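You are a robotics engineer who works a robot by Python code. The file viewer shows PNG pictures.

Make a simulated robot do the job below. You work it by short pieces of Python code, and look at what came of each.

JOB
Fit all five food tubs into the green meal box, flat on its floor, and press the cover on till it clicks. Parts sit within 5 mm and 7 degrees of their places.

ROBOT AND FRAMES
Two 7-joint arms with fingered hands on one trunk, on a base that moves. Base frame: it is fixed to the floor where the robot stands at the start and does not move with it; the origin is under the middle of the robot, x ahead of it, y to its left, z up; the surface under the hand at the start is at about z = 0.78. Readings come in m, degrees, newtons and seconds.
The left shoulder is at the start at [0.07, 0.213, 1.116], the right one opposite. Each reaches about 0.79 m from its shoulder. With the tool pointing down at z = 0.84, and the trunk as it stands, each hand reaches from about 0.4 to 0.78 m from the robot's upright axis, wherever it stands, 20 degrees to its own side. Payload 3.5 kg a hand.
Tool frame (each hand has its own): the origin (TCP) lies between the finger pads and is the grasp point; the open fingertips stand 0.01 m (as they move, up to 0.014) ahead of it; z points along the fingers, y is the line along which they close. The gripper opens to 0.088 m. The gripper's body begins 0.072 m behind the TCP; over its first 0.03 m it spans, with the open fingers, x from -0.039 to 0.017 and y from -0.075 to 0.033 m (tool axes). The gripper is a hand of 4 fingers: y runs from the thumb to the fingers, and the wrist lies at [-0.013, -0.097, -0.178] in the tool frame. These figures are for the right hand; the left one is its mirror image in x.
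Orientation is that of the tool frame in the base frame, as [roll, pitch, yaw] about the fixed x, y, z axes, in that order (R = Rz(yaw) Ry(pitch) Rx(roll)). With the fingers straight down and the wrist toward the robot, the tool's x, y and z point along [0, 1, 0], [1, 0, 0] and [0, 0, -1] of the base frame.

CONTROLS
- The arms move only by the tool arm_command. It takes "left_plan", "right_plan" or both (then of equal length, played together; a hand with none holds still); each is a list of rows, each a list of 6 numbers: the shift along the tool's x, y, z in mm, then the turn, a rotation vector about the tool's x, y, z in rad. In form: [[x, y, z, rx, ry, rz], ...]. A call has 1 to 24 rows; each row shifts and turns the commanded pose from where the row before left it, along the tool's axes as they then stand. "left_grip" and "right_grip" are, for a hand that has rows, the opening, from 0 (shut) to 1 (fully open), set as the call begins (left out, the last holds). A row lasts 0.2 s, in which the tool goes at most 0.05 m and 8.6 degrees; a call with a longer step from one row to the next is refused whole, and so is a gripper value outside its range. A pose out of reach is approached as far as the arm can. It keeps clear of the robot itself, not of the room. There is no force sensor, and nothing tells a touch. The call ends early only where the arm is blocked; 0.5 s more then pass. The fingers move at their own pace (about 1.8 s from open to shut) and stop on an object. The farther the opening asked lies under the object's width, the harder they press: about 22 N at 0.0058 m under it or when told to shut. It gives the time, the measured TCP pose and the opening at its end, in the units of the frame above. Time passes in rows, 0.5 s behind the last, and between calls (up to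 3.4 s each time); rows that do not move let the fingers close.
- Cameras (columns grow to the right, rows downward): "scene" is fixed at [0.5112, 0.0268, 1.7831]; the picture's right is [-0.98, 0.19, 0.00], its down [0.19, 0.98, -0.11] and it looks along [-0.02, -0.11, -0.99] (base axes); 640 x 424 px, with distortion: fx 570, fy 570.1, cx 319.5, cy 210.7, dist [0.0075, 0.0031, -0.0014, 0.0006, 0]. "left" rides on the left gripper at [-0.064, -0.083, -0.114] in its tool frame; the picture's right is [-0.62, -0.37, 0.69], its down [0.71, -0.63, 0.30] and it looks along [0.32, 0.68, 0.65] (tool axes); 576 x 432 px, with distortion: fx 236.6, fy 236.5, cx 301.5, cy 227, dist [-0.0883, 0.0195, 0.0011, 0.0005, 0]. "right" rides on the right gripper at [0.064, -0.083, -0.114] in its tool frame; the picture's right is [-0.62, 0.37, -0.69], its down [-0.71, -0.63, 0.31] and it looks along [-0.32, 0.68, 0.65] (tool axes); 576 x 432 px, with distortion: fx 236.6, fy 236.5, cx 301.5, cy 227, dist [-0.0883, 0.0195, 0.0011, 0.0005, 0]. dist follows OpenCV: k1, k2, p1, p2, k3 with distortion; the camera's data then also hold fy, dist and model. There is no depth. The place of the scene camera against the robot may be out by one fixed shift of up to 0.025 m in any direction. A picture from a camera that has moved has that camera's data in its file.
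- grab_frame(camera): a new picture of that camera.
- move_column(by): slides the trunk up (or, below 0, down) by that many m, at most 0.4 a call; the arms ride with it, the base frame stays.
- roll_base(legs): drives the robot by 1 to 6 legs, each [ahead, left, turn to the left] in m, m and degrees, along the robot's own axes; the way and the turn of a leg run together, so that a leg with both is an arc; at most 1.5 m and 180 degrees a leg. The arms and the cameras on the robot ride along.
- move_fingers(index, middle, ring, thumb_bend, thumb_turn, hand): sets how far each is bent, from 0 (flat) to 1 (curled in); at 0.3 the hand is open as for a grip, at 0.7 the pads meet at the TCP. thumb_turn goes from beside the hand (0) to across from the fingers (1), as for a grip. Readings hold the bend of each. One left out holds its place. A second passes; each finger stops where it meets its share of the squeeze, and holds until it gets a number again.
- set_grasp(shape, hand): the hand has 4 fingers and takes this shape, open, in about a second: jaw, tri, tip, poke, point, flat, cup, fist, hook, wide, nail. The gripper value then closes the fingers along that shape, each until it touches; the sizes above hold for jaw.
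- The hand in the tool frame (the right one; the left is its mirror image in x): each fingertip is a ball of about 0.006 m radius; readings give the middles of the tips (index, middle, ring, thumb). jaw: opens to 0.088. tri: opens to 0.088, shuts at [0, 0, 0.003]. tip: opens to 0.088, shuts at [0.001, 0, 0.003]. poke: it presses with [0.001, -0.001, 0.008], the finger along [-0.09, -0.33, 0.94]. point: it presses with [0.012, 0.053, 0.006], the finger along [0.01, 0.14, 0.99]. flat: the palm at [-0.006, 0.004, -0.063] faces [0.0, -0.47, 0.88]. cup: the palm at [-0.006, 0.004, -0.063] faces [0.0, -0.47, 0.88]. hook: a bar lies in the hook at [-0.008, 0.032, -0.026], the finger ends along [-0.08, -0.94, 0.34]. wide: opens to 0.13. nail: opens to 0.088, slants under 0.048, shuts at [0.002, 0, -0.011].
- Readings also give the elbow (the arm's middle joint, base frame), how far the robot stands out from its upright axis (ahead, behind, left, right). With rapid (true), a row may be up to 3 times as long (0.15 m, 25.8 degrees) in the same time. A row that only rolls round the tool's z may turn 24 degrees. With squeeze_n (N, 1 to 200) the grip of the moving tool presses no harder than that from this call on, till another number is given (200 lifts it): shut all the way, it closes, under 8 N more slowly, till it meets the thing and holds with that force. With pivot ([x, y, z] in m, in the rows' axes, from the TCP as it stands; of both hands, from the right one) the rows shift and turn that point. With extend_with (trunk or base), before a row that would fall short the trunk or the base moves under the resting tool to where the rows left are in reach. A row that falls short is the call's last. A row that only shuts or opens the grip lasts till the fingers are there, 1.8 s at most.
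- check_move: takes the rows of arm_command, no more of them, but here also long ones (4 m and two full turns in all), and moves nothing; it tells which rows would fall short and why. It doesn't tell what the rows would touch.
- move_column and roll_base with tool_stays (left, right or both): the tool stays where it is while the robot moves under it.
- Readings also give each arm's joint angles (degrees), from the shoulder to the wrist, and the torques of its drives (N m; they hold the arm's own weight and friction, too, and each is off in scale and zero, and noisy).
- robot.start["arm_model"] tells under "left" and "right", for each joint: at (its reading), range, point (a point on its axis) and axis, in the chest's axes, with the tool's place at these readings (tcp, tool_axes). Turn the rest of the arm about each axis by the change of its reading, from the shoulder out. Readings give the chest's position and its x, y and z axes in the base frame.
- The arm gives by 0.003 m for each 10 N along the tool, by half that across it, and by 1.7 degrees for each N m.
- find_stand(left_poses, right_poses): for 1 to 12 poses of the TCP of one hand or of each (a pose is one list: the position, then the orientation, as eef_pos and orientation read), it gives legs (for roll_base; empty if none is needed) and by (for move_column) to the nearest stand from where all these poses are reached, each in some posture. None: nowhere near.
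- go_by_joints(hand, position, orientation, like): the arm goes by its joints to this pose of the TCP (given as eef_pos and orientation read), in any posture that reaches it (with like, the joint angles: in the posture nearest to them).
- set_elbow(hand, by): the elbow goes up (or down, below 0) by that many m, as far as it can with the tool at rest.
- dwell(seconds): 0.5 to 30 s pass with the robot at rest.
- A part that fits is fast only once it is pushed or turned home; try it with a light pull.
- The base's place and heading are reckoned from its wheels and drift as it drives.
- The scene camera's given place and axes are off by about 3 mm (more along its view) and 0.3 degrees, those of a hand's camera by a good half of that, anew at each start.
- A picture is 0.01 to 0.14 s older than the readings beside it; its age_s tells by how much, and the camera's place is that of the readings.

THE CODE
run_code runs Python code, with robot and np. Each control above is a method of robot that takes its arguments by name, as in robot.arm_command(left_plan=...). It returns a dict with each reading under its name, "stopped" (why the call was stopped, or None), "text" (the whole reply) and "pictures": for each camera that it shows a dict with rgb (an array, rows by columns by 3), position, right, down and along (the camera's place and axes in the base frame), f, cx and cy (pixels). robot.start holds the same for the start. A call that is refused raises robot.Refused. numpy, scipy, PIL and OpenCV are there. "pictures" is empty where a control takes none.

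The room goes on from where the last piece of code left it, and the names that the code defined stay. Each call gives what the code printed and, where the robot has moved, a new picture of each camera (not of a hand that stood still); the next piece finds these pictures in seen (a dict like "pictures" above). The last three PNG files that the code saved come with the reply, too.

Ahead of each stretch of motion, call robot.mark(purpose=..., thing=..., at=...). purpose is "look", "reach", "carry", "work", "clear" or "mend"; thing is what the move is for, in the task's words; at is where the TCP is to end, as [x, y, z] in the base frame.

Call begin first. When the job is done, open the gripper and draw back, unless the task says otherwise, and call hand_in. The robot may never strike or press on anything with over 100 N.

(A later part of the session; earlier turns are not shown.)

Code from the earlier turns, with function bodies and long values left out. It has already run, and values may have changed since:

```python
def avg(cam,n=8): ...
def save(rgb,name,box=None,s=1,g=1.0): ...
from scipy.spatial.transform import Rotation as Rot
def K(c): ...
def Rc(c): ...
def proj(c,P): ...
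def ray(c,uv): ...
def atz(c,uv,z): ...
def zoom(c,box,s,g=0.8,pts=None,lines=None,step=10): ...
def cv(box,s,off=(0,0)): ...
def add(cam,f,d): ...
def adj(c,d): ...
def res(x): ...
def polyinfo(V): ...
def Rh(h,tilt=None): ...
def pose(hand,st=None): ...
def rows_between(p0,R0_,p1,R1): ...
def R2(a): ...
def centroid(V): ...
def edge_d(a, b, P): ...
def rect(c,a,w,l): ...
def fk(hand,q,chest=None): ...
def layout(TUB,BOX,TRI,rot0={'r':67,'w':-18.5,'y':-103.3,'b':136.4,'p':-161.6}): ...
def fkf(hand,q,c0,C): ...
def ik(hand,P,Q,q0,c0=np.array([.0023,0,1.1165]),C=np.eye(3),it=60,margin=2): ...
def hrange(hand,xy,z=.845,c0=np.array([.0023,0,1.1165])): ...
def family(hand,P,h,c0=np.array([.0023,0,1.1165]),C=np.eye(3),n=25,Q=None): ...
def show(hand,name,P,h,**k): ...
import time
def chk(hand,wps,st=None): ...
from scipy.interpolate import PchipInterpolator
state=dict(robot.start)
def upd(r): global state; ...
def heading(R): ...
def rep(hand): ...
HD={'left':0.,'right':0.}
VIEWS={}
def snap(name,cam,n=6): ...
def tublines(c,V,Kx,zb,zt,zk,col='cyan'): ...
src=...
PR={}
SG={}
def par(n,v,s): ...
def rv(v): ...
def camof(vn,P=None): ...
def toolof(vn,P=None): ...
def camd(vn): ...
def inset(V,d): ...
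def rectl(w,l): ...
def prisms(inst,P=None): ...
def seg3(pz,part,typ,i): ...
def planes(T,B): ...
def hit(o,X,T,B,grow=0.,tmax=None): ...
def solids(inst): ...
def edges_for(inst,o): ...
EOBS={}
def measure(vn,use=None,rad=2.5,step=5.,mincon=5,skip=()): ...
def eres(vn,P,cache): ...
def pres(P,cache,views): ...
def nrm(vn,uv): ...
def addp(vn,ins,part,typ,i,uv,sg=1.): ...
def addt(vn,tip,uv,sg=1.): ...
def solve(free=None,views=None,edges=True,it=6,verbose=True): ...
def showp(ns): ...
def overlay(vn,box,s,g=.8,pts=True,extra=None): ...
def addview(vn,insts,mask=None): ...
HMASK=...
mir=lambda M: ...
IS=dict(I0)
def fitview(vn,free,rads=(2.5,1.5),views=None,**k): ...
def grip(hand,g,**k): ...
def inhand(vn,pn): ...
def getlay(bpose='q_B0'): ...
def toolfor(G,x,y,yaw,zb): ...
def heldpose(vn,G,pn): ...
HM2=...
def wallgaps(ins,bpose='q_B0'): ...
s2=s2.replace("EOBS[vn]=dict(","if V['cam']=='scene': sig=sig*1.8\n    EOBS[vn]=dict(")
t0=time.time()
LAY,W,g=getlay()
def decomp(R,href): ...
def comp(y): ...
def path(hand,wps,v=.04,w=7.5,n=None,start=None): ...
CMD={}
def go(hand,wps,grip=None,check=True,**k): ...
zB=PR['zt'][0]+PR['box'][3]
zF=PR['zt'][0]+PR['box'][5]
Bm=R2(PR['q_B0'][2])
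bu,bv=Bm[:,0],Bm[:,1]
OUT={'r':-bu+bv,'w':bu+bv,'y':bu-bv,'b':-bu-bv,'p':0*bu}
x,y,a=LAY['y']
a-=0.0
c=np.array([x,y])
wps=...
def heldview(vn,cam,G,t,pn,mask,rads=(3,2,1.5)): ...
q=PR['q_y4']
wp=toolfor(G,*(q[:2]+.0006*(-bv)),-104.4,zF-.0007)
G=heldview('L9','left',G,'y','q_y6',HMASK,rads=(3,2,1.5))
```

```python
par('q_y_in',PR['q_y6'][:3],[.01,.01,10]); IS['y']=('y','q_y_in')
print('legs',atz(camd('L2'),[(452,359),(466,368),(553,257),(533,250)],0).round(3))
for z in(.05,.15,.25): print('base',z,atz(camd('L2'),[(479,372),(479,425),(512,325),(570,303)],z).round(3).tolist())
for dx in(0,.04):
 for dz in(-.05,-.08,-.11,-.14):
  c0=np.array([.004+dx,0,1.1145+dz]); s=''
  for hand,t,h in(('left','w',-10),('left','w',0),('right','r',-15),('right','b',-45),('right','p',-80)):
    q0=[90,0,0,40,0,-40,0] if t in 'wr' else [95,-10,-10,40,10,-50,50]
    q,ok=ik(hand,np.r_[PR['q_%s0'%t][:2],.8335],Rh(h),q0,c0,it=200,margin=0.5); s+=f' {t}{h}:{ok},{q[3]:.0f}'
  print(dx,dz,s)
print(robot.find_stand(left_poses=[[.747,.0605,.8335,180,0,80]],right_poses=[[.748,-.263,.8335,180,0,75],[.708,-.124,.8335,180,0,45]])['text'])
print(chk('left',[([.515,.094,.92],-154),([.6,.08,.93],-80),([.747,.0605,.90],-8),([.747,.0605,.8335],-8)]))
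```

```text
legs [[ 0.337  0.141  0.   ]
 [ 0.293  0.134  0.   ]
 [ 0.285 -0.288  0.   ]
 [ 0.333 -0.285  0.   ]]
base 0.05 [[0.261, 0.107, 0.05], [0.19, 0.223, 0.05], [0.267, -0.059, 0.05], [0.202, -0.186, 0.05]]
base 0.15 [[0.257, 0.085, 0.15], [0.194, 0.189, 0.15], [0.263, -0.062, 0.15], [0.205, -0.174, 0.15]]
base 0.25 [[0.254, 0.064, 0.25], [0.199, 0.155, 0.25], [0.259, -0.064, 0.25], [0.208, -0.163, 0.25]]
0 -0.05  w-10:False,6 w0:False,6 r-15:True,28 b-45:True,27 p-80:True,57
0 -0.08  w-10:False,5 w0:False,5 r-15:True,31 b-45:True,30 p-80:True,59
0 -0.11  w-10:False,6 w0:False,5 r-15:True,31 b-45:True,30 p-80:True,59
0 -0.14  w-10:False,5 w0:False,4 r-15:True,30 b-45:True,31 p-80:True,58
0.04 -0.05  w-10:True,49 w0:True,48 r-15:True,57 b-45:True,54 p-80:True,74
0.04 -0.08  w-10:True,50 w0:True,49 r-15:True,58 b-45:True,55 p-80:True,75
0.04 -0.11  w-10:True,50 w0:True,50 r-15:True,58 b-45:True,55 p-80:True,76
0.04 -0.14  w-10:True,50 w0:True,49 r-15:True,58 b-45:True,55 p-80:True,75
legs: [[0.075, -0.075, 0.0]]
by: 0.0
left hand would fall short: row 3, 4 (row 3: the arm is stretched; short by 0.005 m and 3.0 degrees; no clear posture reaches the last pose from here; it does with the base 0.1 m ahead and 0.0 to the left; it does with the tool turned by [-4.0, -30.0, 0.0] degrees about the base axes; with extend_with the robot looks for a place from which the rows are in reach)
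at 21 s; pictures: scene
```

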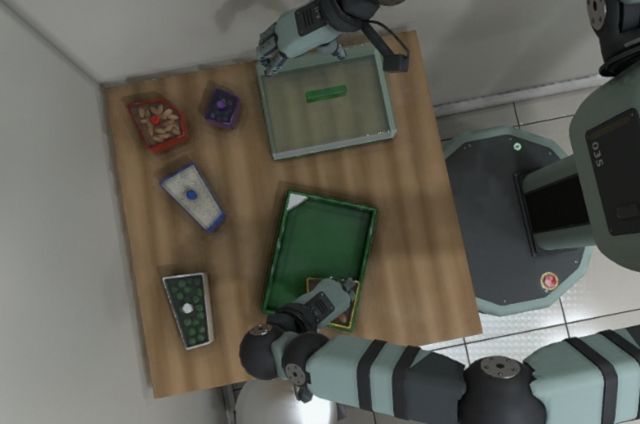

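```python
p,R=toolof('L9')
kw=PR['q_w0'][:2]
wps=[([p[0],p[1],p[2]+.026],R),([.535,.09,.915],-135),([.62,.075,.935],-70),([kw[0]-.031,kw[1],.94],-10)]
rows,ps=path('left',wps,v=.022,w=8.2,start=(p,R)); print(len(rows))
q=np.array(state['left_joint angles'])
for y in ps:
    q,ok=ik('left',y[:3],comp(y),q); print(y.round(3),ok,q.round(),fk('left',q)[2][3].round(2))
robot.mark(purpose='reach',thing='white food tub',at=[kw[0],kw[1],.88])
r=go('left',wps,v=.022,w=8.2,start=(p,R))
if r is not None:
    snap('L10','left'); snap('S4','scene')
```

```text
21
[   0.515    0.094    0.868 -154.615   -2.705    0.687] True [ 107.    2.   25.   54.    7.  -86. -149.] [0.36 0.21 1.17]
[   0.516    0.094    0.889 -153.794   -2.539    0.645] True [ 109.    3.   26.   55.    8.  -88. -148.] [0.36 0.21 1.19]
[   0.524    0.092    0.904 -146.136   -1.168    0.297] True [ 111.    4.   29.   55.   12.  -86. -143.] [0.36 0.22 1.2 ]
[   0.532    0.091    0.913 -138.194   -0.153    0.039] True [ 111.    6.   32.   55.   15.  -83. -139.] [0.35 0.23 1.2 ]
[   0.54     0.089    0.918 -130.187    0.       0.   ] True [ 111.    8.   36.   55.   18.  -80. -134.] [0.35 0.24 1.2 ]
[   0.55     0.087    0.922 -122.174    0.       0.   ] True [ 111.   10.   39.   55.   21.  -76. -130.] [0.35 0.25 1.2 ]
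[   0.56     0.085    0.925 -114.162    0.       0.   ] True [ 110.   12.   43.   56.   24.  -71. -125.] [0.35 0.25 1.2 ]
[   0.57     0.083    0.928 -106.149    0.       0.   ] True [ 110.   14.   46.   56.   27.  -66. -120.] [0.35 0.26 1.2 ]
[  0.581   0.082   0.93  -98.137   0.      0.   ] True [ 110.   15.   50.   57.   29.  -61. -115.] [0.35 0.27 1.19]
[  0.591   0.08    0.932 -90.125   0.      0.   ] True [ 109.   17.   53.   58.   31.  -55. -110.] [0.35 0.28 1.19]
[  0.603   0.078   0.933 -82.112   0.      0.   ] True [ 109.   18.   56.   59.   33.  -49. -105.] [0.35 0.28 1.19]
[  0.614   0.076   0.934 -74.1     0.      0.   ] True [108.  18.  58.  59.  34. -43. -99.] [0.35 0.28 1.19]
[  0.626   0.074   0.936 -66.087   0.      0.   ] True [108.  18.  60.  59.  36. -37. -94.] [0.35 0.28 1.19]
[  0.638   0.072   0.937 -58.075   0.      0.   ] True [107.  18.  62.  59.  37. -31. -88.] [0.35 0.28 1.19]
[  0.65    0.07    0.937 -50.062   0.      0.   ] True [107.  16.  63.  58.  39. -26. -82.] [0.35 0.27 1.18]
[  0.663   0.068   0.938 -42.05    0.      0.   ] True [106.  15.  64.  56.  41. -21. -76.] [0.36 0.26 1.18]
[  0.676   0.066   0.939 -34.037   0.      0.   ] True [105.  12.  64.  52.  43. -17. -70.] [0.36 0.25 1.18]
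[  0.689   0.064   0.94  -26.025   0.      0.   ] True [105.   8.  64.  47.  45. -15. -65.] [0.36 0.23 1.18]
[  0.703   0.062   0.94  -18.012   0.      0.   ] True [103.   2.  63.  38.  48. -14. -60.] [0.36 0.2  1.17]
[  0.713   0.061   0.94  -12.404   0.      0.   ] True [102.  -4.  60.  27.  49. -17. -57.] [0.36 0.17 1.16]
[  0.717   0.06    0.94  -10.      0.      0.   ] True [100.  -8.  55.  20.  49. -21. -55.] [0.36 0.15 1.15]
rows 21 took 5.4 aim [  0.7173   0.0602   0.94   -10.       0.       0.    ]
left t 26.9 [0.717, 0.0578, 0.9365] [-179.6, -0.1, 79.5] w 0.0323 elbow [0.3581, 0.1583, 1.1573] q [101.8, -6.0, 57.2, 25.0, 49.8, -18.2, -54.6] chest [0.0031, -0.0006, 1.1144]
  tips [[-0.007, 0.0221, 0.0032], [0.0067, 0.0217, 0.0025], [0.0206, -0.0062, -0.0466], [0.0001, -0.0217, 0.0017]] bend [0.55, 0.55, 0.95, 0.55, 1.0]
  > left joints allow a turn about the tool's z of: [30.0, -10.0]
  > stands out: [0.772, 0.265, 0.271, 0.295]
at 27 s; pictures: scene, left
```

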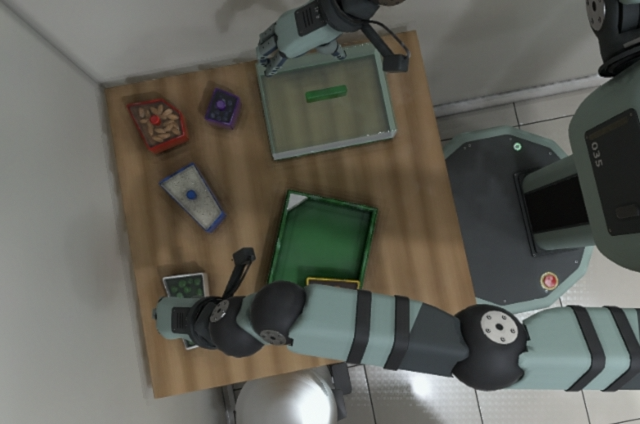

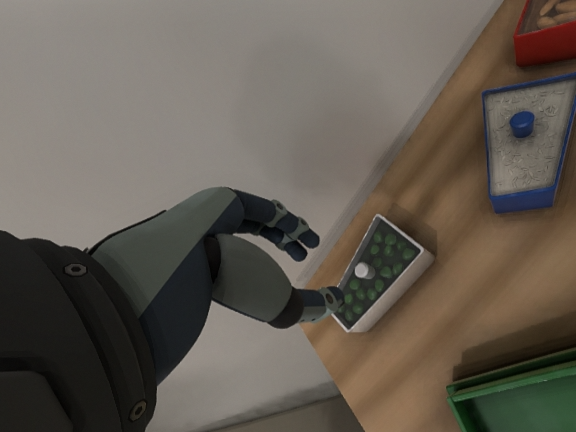

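```python
addview('L10',IS.values(),HMASK); fitview('L10',['v_L10'],rads=(3,2,1.5))
print('leg',atz(camd('L3'),[(488,400),(509,406)],0).round(3).tolist(),atz(camd('L1'),[(458,357),(470,367)],0).round(3).tolist())
robot.mark(purpose='reach',thing='white food tub',at=[kw[0],kw[1],.88])
r=upd(robot.roll_base(legs=[[0.036,0,0]])); print(r['text'][:2000])
r=upd(robot.move_column(by=-0.06)); rep('left'); rep('right'); print(state['robot x, y, heading'])
snap('L11','left'); snap('R3','right'); snap('S5','scene')
addview('L11',IS.values(),HMASK); addview('R3',IS.values(),mir(HMASK))
overlay('L11',(280,0,576,432),3.5).save('a.png'); overlay('R3',(0,0,330,432),3.5).save('b.png')
```

```text
L10 235 0.27
v_L10 [ 0.7  -0.58 -0.12  0.09 -0.06 -0.03] +- [0.27 0.25 0.23 0.05 0.06 0.03]
leg [[0.337, 0.133, 0.0], [0.288, 0.129, 0.0]] [[0.338, 0.13, 0.0], [0.295, 0.131, 0.0]]
time: 28.4
left_eef_pos: [0.7542, 0.0578, 0.9378]
left_orientation: [-179.6, -0.2, 79.5]
left_gripper_width: 0.0323
left_shape: tri
left_bend: [0.55, 0.55, 0.95, 0.55, 1.0]
left_fingertips: [[-0.007, 0.0221, 0.0032], [0.0067, 0.0217, 0.0025], [0.0206, -0.0062, -0.0466], [0.0001, -0.0217, 0.0017]]
left_joint angles: [101.9, -5.9, 57.4, 25.3, 50.0, -18.0, -54.6]
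left_joint torques: [16.39, 1.61, 1.51, -1.68, -0.6, 0.17, -0.04]
left_elbow: [0.3935, 0.1566, 1.159]
right_eef_pos: [0.5252, -0.2368, 1.0446]
right_orientation: [-179.8, -0.1, 90.0]
right_gripper_width: 0.0875
right_shape: jaw
right_bend: [0.3, 0.3, 0.3, 0.3, 0.97]
right_fingertips: [[0.005, 0.049, 0.0019], [-0.0081, 0.0499, 0.0035], [-0.0229, 0.05, -0.0002], [0.0001, -0.0504, 0.001]]
right_joint angles: [170.1, 5.8, -3.2, 121.6, 1.6, -11.2, -6.8]
right_joint torques: [9.41, -1.4, 0.72, -4.55, -0.2, 0.52, 0.1]
right_elbow: [0.1861, -0.242, 1.3996]
trunk travel left (down, up): [-0.678, 0.162]
robot x, y, heading: [0.0339, 0.0023, -0.1]
stands out: [0.772, 0.265, 0.271, 0.295]
chest position: [0.0416, -0.001, 1.1151]
chest axes: [[1.0, 0.0002, -0.0042], [-0.0002, 1.0, 0.0007], [0.0042, -0.0007, 1.0]]
left t 29.7 [0.7521, 0.0575, 0.8786] [-179.7, -0.2, 79.5] w 0.0323 elbow [0.3945, 0.1557, 1.1001] q [101.8, -6.0, 57.4, 25.1, 49.9, -18.1, -54.7] chest [0.0394, -0.0006, 1.0546]
  tips [[-0.007, 0.0221, 0.0032], [0.0067, 0.0217, 0.0025], [0.0206, -0.0062, -0.0466], [0.0001, -0.0217, 0.0017]] bend [0.55, 0.55, 0.95, 0.55, 1.0]
right t 29.7 [0.5247, -0.2364, 0.9857] [-179.9, -0.1, 90.0] w 0.0875 elbow [0.1859, -0.2443, 1.3417] q [170.0, 5.8, -3.2, 121.5, 1.6, -11.2, -6.8] chest [0.0394, -0.0006, 1.0546]
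  tips [[0.005, 0.049, 0.0019], [-0.0081, 0.0499, 0.0035], [-0.0229, 0.05, -0.0002], [0.0001, -0.0504, 0.001]] bend [0.3, 0.3, 0.3, 0.3, 0.97]
[0.0337, 0.0023, -0.1]
at 30 s; pictures: scene, right, left, a.png, b.png
```

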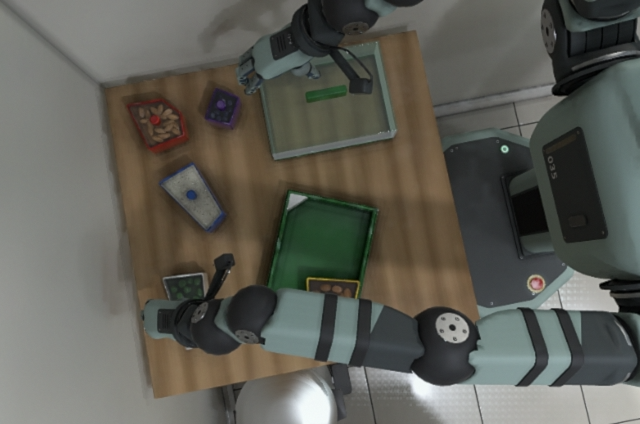

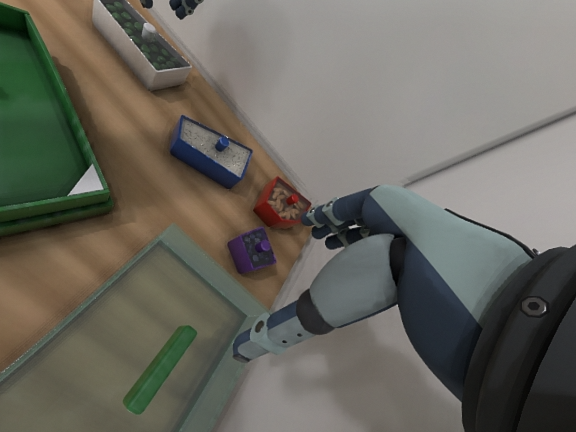

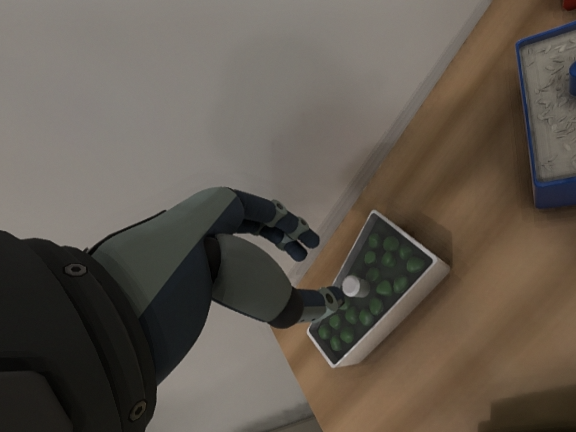

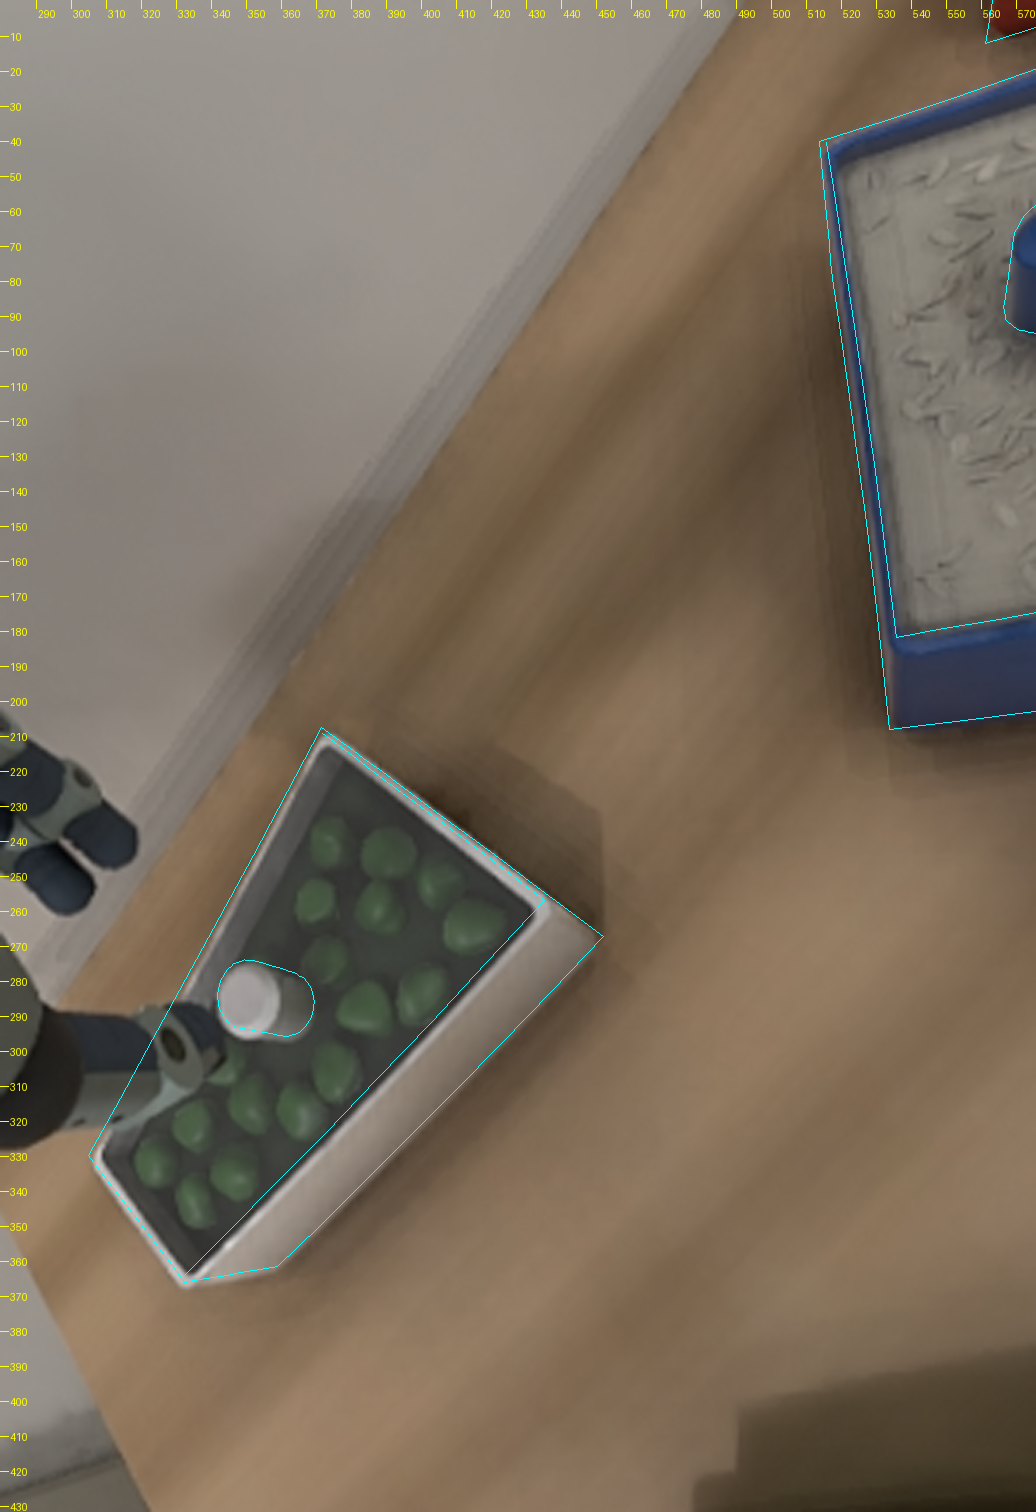

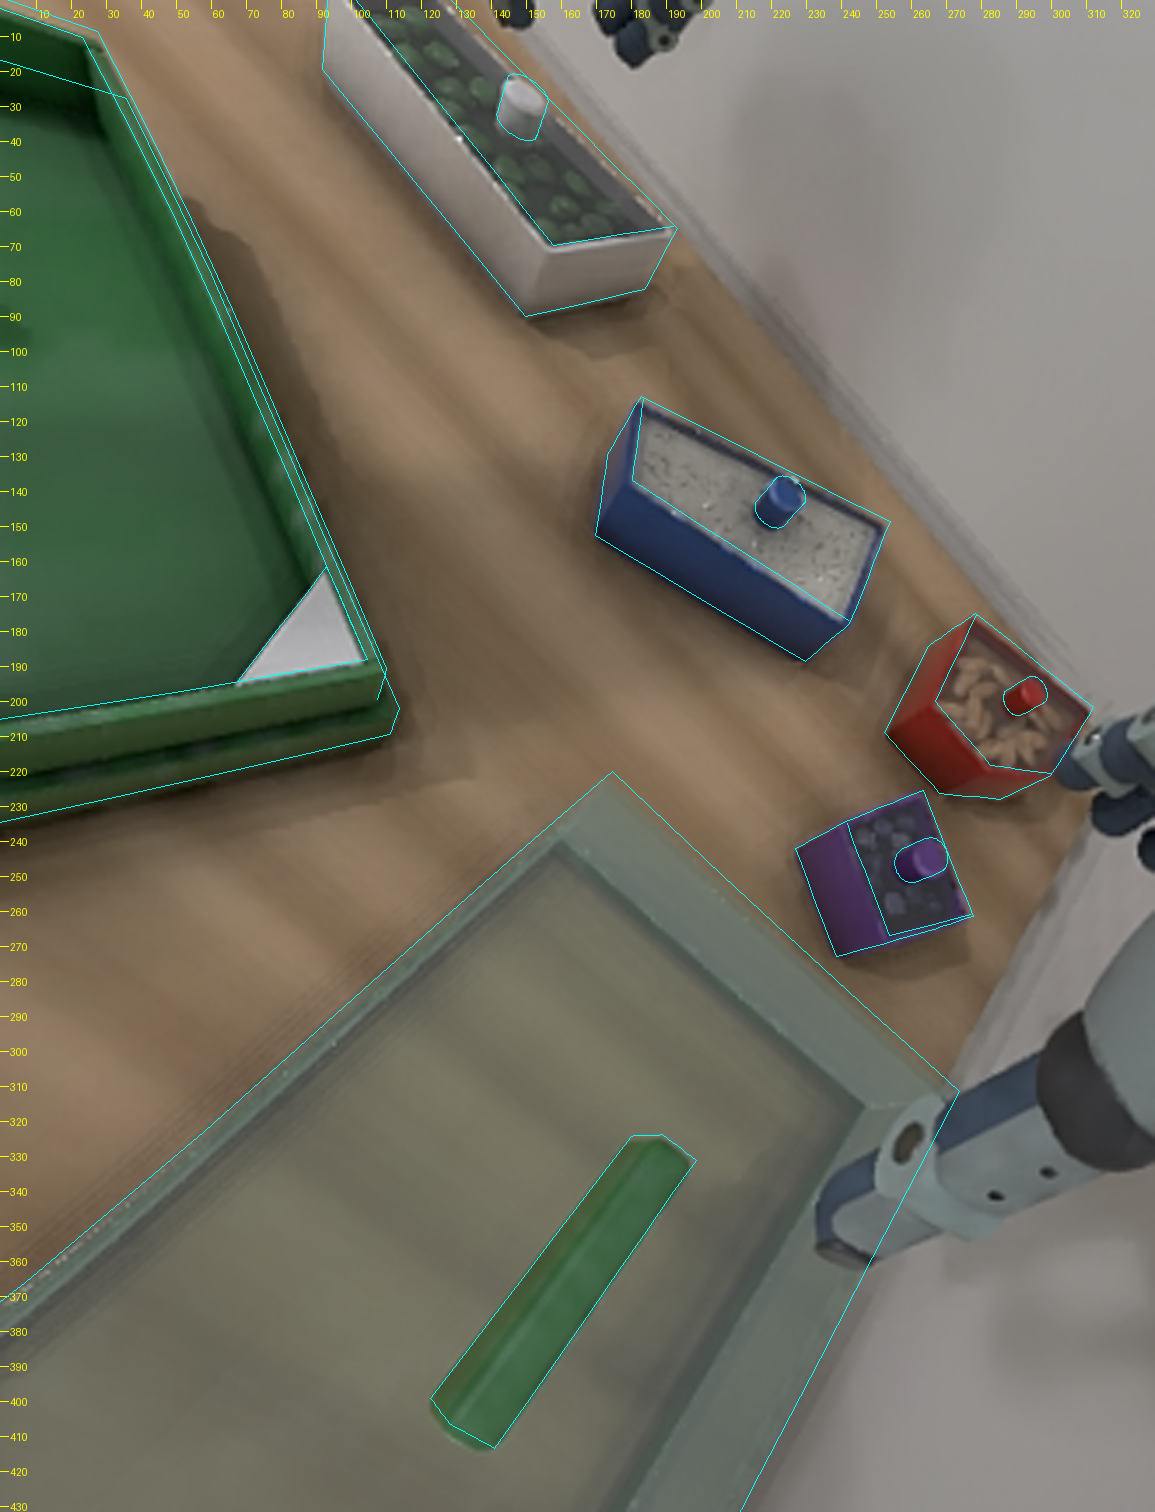

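```python
def addview(vn,insts,mask=None):
    V=VIEWS[vn]; V['insts']=list(insts); V['mask']=mask or []
    if V['cam']!='scene' and 'v_'+vn not in PR: par('v_'+vn,np.zeros(6),[.0009]*3+[np.radians(.13)]*3)
for v in('L11','R3'): SG['v_'+v][:]=[.0009]*3+[np.radians(.13)]*3
fitview('L11',['v_L11'],rads=(3,2,1.5)); fitview('R3',['v_R3'],rads=(2.5,1.5))
KEY=['S0','S1','R0','L0','L1','L2','L3','L4','L6','L10','L11','R3']
def gsolve(views,it=2):
    used={'m_'+VIEWS[v]['cam'] for v in views}|{'v_'+v for v in views if 'v_'+v in PR}|{k[0][1] for v in views if v in EOBS for k in EOBS[v]['keys']}
    free=[n for n in PR if n in used or n in('zt','tub','box','cov') or n[0]=='V']
    solve(free=free,views=views,it=it)
gsolve(KEY,1)
for v in('L10','L11','R3'): measure(v,rad=1.8)
gsolve(KEY,1)
showp(['zt','tub','m_left','m_right','q_w0','q_B0','box','v_L10','v_L11','v_R3'])
overlay('L11',(280,180,480,400),6).save('a.png')
p,R=toolof('L11'); h=-10; yv=Rh(h)[:2,1]; xy=PR['q_w0'][:2]-0.0012*yv; zl=PR['zt'][0]+PR['tub'][0]
tgt=[*xy,zl+.0125]; print(p,tgt)
robot.mark(purpose='reach',thing='white food tub',at=tgt)
go('left',[([*xy,zl+.032],h),(tgt,h)],v=.009,start=(p,R))
def look(vn,cam,mask=None,rads=(3,2,1.5)):
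    snap(vn,cam); addview(vn,IS.values(),mask or (HMASK if cam=='left' else mir(HMASK))); fitview(vn,['v_'+vn],rads=rads)
look('L12','left')
p,R=toolof('L12'); print(p,'knob base in tool',(R.T@(np.r_[PR['q_w0'][:2],zl]-p)*1000).round(1))
overlay('L12',(220,150,480,400),5).save('b.png')
```

```text
L11 205 0.32
v_L11 [ 0.84 -0.29 -0.29 -0.06 -0.04 -0.02] +- [0.3  0.24 0.2  0.05 0.09 0.03]
R3 565 0.36
v_R3 [ 0.2  -0.4   0.63  0.09 -0.15  0.03] +- [0.24 0.24 0.23 0.04 0.05 0.02]
{'S0': (548, 0.27), 'S1': (541, 0.25), 'R0': (496, 0.21), 'L0': (391, 0.18), 'L1': (467, 0.19), 'L2': (374, 0.22), 'L3': (270, 0.21), 'L4': (237, 0.23), 'L6': (248, 0.15), 'L10': (235, 0.23), 'L11': (205, 0.29), 'R3': (565, 0.32)}
{'S0': (548, 0.28), 'S1': (541, 0.25), 'R0': (496, 0.21), 'L0': (391, 0.18), 'L1': (467, 0.19), 'L2': (374, 0.22), 'L3': (270, 0.22), 'L4': (237, 0.23), 'L6': (248, 0.15), 'L10': (233, 0.23), 'L11': (211, 0.28), 'R3': (571, 0.31)}
zt [780.95] +- [0.64]
tub [40.1  16.42  7.47  1.21] +- [0.15 0.17 0.06 0.07]
m_left [ 0.37  1.61 -1.07 -0.02  0.02  0.01] +- [0.37 0.33 0.56 0.06 0.04 0.06]
m_right [-0.5   0.01  3.82 -0.01  0.02 -0.04] +- [0.73 0.63 0.73 0.08 0.09 0.08]
q_w0 [747.51  60.71   0.  ] +- [0.51 0.46 0.  ]
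q_B0 [517.88  24.43 156.8 ] +- [0.33 0.29 0.08]
box [143.92 199.94   3.79  45.8   22.35  23.22   4.33  29.6   29.76  45.75] +- [0.23 0.28 0.11 0.21 0.89 0.36 0.14 0.32 0.32 0.22]
v_L10 [ 0.23 -0.15 -0.34  0.07 -0.02 -0.03] +- [0.39 0.38 0.32 0.06 0.07 0.05]
v_L11 [ 0.15  0.01 -0.25 -0.02  0.02 -0.02] +- [0.5  0.46 0.33 0.07 0.1  0.06]
v_R3 [ 0.26 -0.25  0.46  0.07 -0.1   0.04] +- [0.51 0.5  0.5  0.08 0.08 0.07]
[0.75198067 0.05757244 0.87807709] [np.float64(0.7463279870693306), np.float64(0.06091502708462916), np.float64(0.8335492917903494)]
rows 7 took 2.3 aim [  0.7463   0.0609   0.8335 -10.       0.       0.    ]
left t 32.0 [0.748, 0.0613, 0.8347] [-180.0, 0.1, 80.0] w 0.0323 elbow [0.3993, 0.1833, 1.086] q [98.8, -0.8, 61.0, 34.8, 46.8, -9.0, -52.9] chest [0.0387, -0.0005, 1.0558]
  tips [[-0.007, 0.0221, 0.0032], [0.0067, 0.0217, 0.0025], [0.0206, -0.0062, -0.0466], [0.0001, -0.0217, 0.0017]] bend [0.55, 0.55, 0.95, 0.55, 1.0]
  > left joints allow a turn about the tool's z of: [30.0, -20.0]
  > stands out: [0.766, 0.265, 0.275, 0.295]
L12 177 0.32
v_L12 [ 0.28 -0.46 -1.15  0.15  0.12  0.1 ] +- [0.24 0.28 0.16 0.08 0.09 0.03]
[0.74717805 0.06018541 0.83431922] knob base in tool [ 0.6  0.3 13.3]
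at 32 s; pictures: scene, left, a.png, b.png
```

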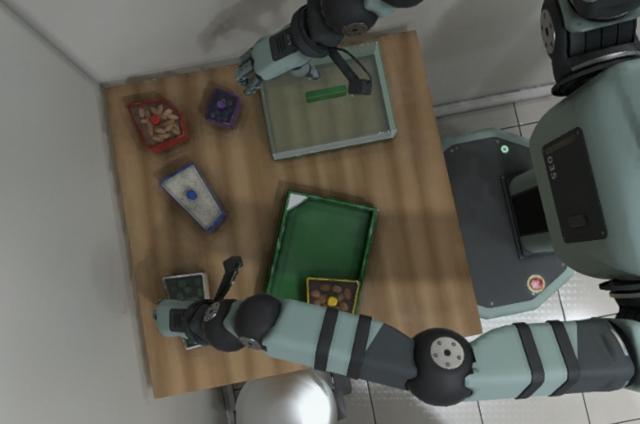

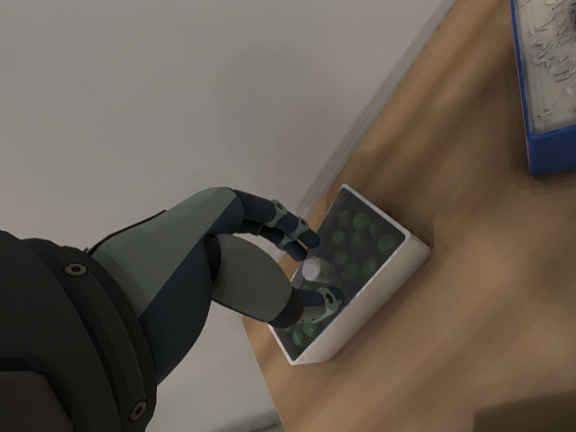

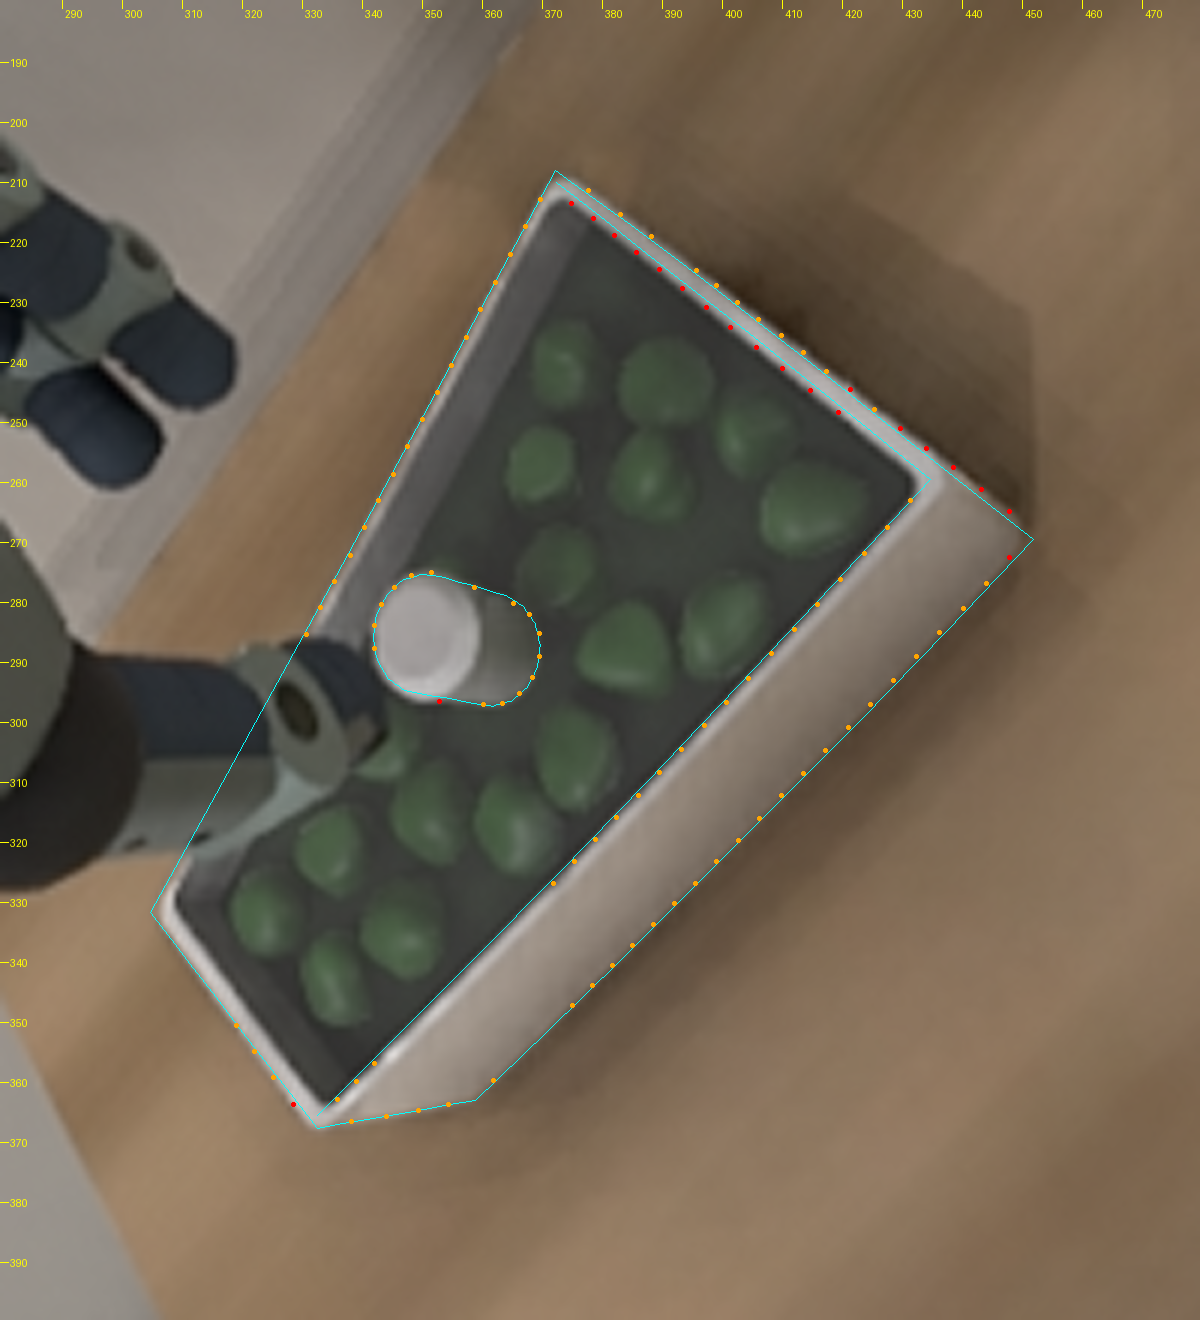

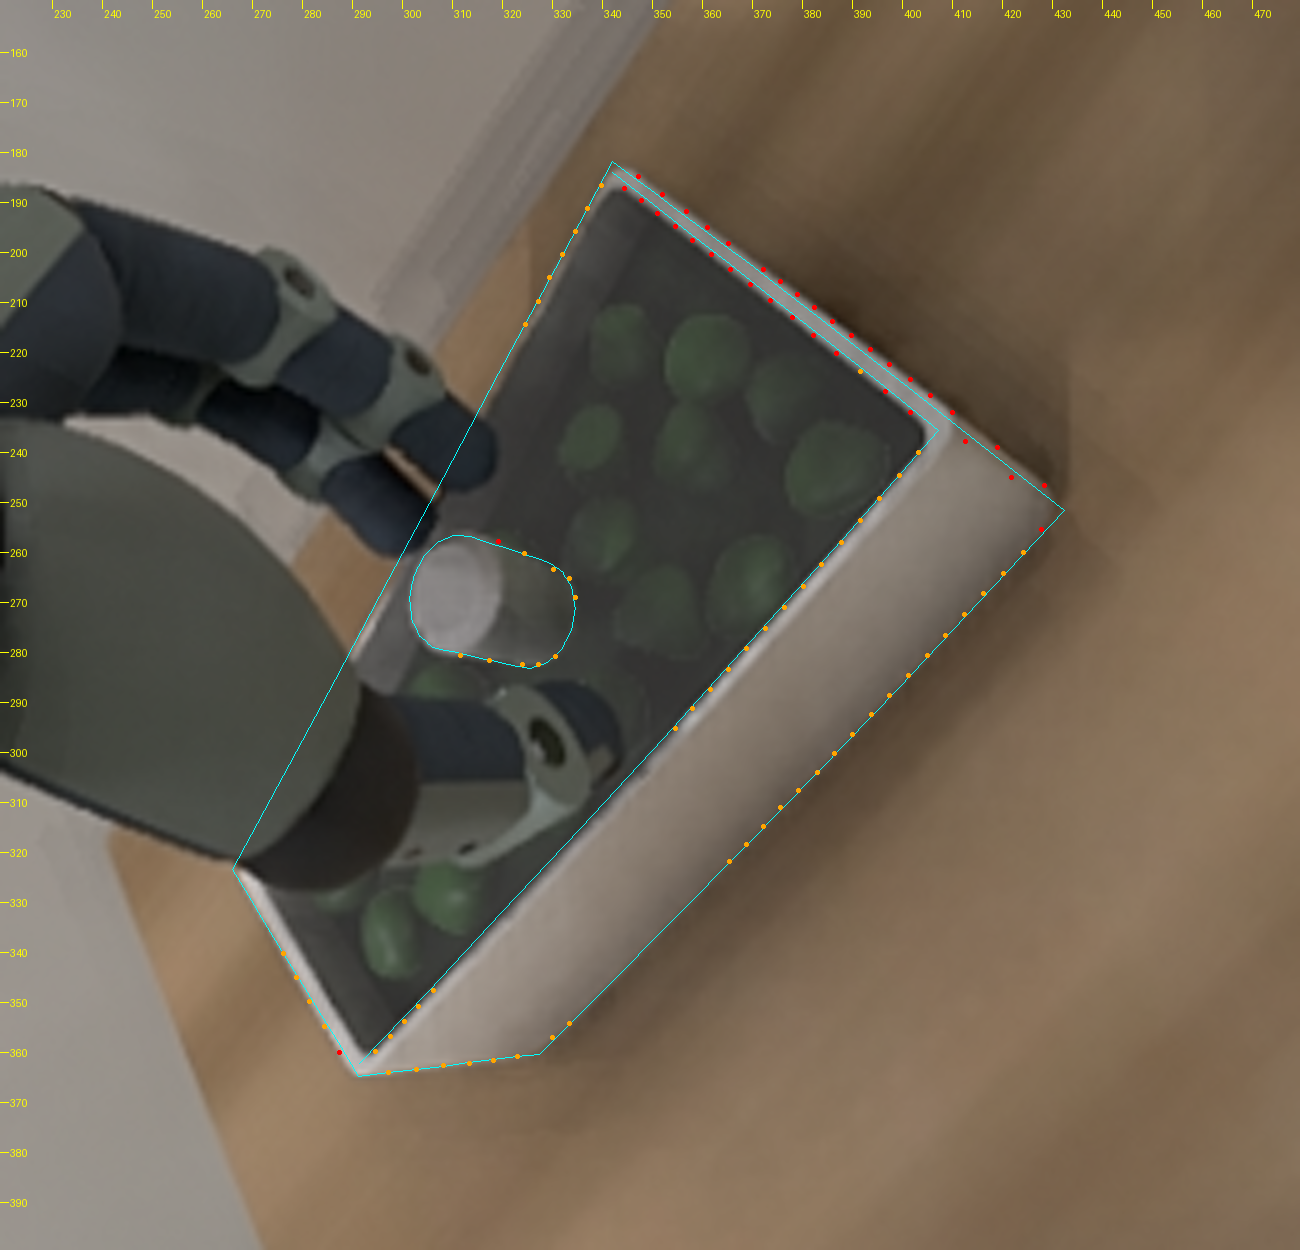

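```python
r=upd(robot.arm_command(left_plan=[[0.4,-0.5,1.0,0,0,0],[0]*6],left_grip=0,squeeze_n=15)); rep('left')
par('bev',[.001,.0015,.001,.001,.001,0.],[.0006,.001,.0007,.0007,.0007,1e-7])  # tub top, tub upright, tub bottom, box, cover, none
def bevel(vn):
    E=EOBS[vn]; o,R=camof(vn); co=[];ix=[];ds=np.zeros(len(E['idx']))
    for j,(ins,(part,typ,i)) in enumerate(E['keys']):
        pz=prisms(ins); T,B=pz[part]; N,_=planes(T,B); n=len(T); a,b=seg3(pz,part,typ,i)
        f1=N[i]*(-1 if part=='hole' else 1); f2=N[n] if typ=='t' else N[n+1] if typ=='b' else N[(i-1)%n]
        bis=f1+f2; cs=np.linalg.norm(bis)/2; bis/=2*cs
        m=np.cross(a-o,b-o); m/=np.linalg.norm(m); k=abs(m@bis)/cs-1
        co.append(np.sign(m@bis)*max(k,0))
        if ins[0] in 'rwybp': ix.append(5 if (part=='knob' and typ!='t') else {'t':0,'v':1,'b':2}[typ])
        else: ix.append(5 if part in('band',) or (part=='tri' and typ=='b') else 3 if ins[0]=='B' else 4)
        sel=E['idx']==j; D=E['d'][sel]@R; e=(b-a)/np.linalg.norm(b-a)
        ds[sel]=np.linalg.norm(np.cross(a-o,e))/np.linalg.norm(np.cross(D,e),axis=1)
    E['bco']=np.array(co)[E['idx']]/ds*E['sc']; E['bix']=np.array(ix)[E['idx']]
_eres=eres
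def eres(vn,P,cache):
    E=EOBS[vn]
    if 'bco' not in E: bevel(vn)
    return _eres(vn,P,cache)+E['bco']*P['bev'][E['bix']]
def gsolve(views,it=2):
    used={'m_'+VIEWS[v]['cam'] for v in views}|{'v_'+v for v in views if 'v_'+v in PR}|{k[0][1] for v in views if v in EOBS for k in EOBS[v]['keys']}
    free=[n for n in PR if n in used or n in('zt','tub','box','cov','bev') or n[0]=='V']
    solve(free=free,views=views,it=it)
KEY+=['L12']
gsolve(KEY,2); showp(['zt','tub','bev','m_left','m_right','q_w0','q_B0','box','cov'])
LAY,W,g=getlay(); print({k:v.round(4) for k,v in LAY.items()}); print(g.round(1))
for t in 'rwybp':
    L,a,ang,A=polyinfo(PR['V'+t].reshape(-1,2)*1000); print(t,L.round(1),ang.round(1))
def graspview(vn,cam,t,pn,mask):
    snap(vn,cam); par(pn,[*PR[IS[t][1]],PR['zt'][0],0,0],[.01,.01,10,.0007,1,1]); IS[t]=(t,pn)
    addview(vn,IS.values(),mask); fitview(vn,['v_'+vn,pn],rads=(3,2,1.5)); return inhand(vn,pn)
G=graspview('L13','left','w','q_w1',HM2)
overlay('L13',(220,150,480,400),5).save('b.png')
```

```text
left t 32.9 [0.7462, 0.0619, 0.8332] [-180.0, 0.1, 80.0] w 0.0178 elbow [0.3962, 0.1843, 1.0895] q [98.9, -0.4, 61.2, 35.6, 46.8, -8.5, -52.8] chest [0.0387, -0.0005, 1.0558]
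  tips [[-0.0066, 0.0133, 0.0024], [0.0068, 0.0126, 0.0032], [0.0206, -0.0062, -0.0466], [-0.0006, -0.0158, 0.0021]] bend [0.64, 0.64, 0.95, 0.61, 1.0]
{'S0': (548, 0.25), 'S1': (541, 0.25), 'R0': (496, 0.17), 'L0': (391, 0.18), 'L1': (467, 0.16), 'L2': (374, 0.17), 'L3': (270, 0.15), 'L4': (237, 0.19), 'L6': (248, 0.13), 'L10': (233, 0.22), 'L11': (211, 0.3), 'R3': (571, 0.26), 'L12': (177, 0.29)}
zt [779.97] +- [0.65]
tub [41.7  16.5   7.48  1.59] +- [0.26 0.17 0.07 0.07]
bev [0.29 2.21 3.56 1.43 2.06 0.  ] +- [0.28 0.27 0.39 0.25 0.22 0.  ]
m_left [ 0.58  1.63 -1.21 -0.02  0.09 -0.02] +- [0.37 0.33 0.55 0.06 0.04 0.05]
m_right [-0.39  0.04  3.57 -0.03  0.03 -0.05] +- [0.73 0.63 0.73 0.08 0.09 0.08]
q_w0 [747.26  60.59   0.  ] +- [0.48 0.43 0.  ]
q_B0 [517.94  24.47 156.83] +- [0.33 0.29 0.08]
box [143.68 199.67   4.12  47.49  24.    24.88   4.17  29.82  29.87  47.57] +- [0.22 0.27 0.12 0.26 0.95 0.38 0.15 0.32 0.33 0.27]
cov [159.89 216.6   66.99  12.43  12.53  68.47  23.83] +- [0.27 0.31 0.22 0.24 0.2  0.24 0.16]
{'r': array([ 0.5256, -0.0382, 67.9132]), 'w': array([  0.4617,   0.0008, -18.7684]), 'y': array([   0.5125,    0.0934, -104.699 ]), 'b': array([  0.5756,   0.052 , 136.2808]), 'p': array([   0.5182,    0.0258, -161.0654])}
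[1.6 1.1 1.8 1.6 1.4 1.8 1.1 1.5 1.5 0.9 1.3 1.4 1.4 1.9 1.4 1.6 1.2 0.9 0.9 1.7 1.9 0.8 1.2 1.5 1.2 1.9 2.2 0.2 1.5 1.9 0.9 1.4 0.9 2.5]
r [63.8 41.2 41.2 65.8 89.3] [ 71.7 134.1 135.8 102.4  96. ]
w [ 69.7 116.8  41.4 127.8] [76.3 90.7 99.5 93.5]
y [78.  70.9 66.6 87.3] [ 81.6  89.6 103.8  85. ]
b [ 69.2 102.1  43.4 118.9] [ 76.2  90.3 107.7  85.8]
p [47.3 50.1 44.8 59.6] [81.1 96.7 95.1 87.1]
L13 187 0.2
v_L13 [ 0.2  -1.12 -0.08 -0.06 -0.08  0.09] +- [0.34 0.46 0.55 0.11 0.11 0.08]
q_w1 [746.46  60.91   0.34 780.39   0.32  -0.63] +- [0.38 0.4  0.2  0.53 0.3  0.25]
tool [0.7459 0.0614 0.8344] [179.98   0.08  80.08] knob base in tool [-0.7  0.2 12.3] axis in tool (deg) [-0.49 -0.54] yaw-heading 10.26
at 33 s; pictures: scene, left, b.png
```

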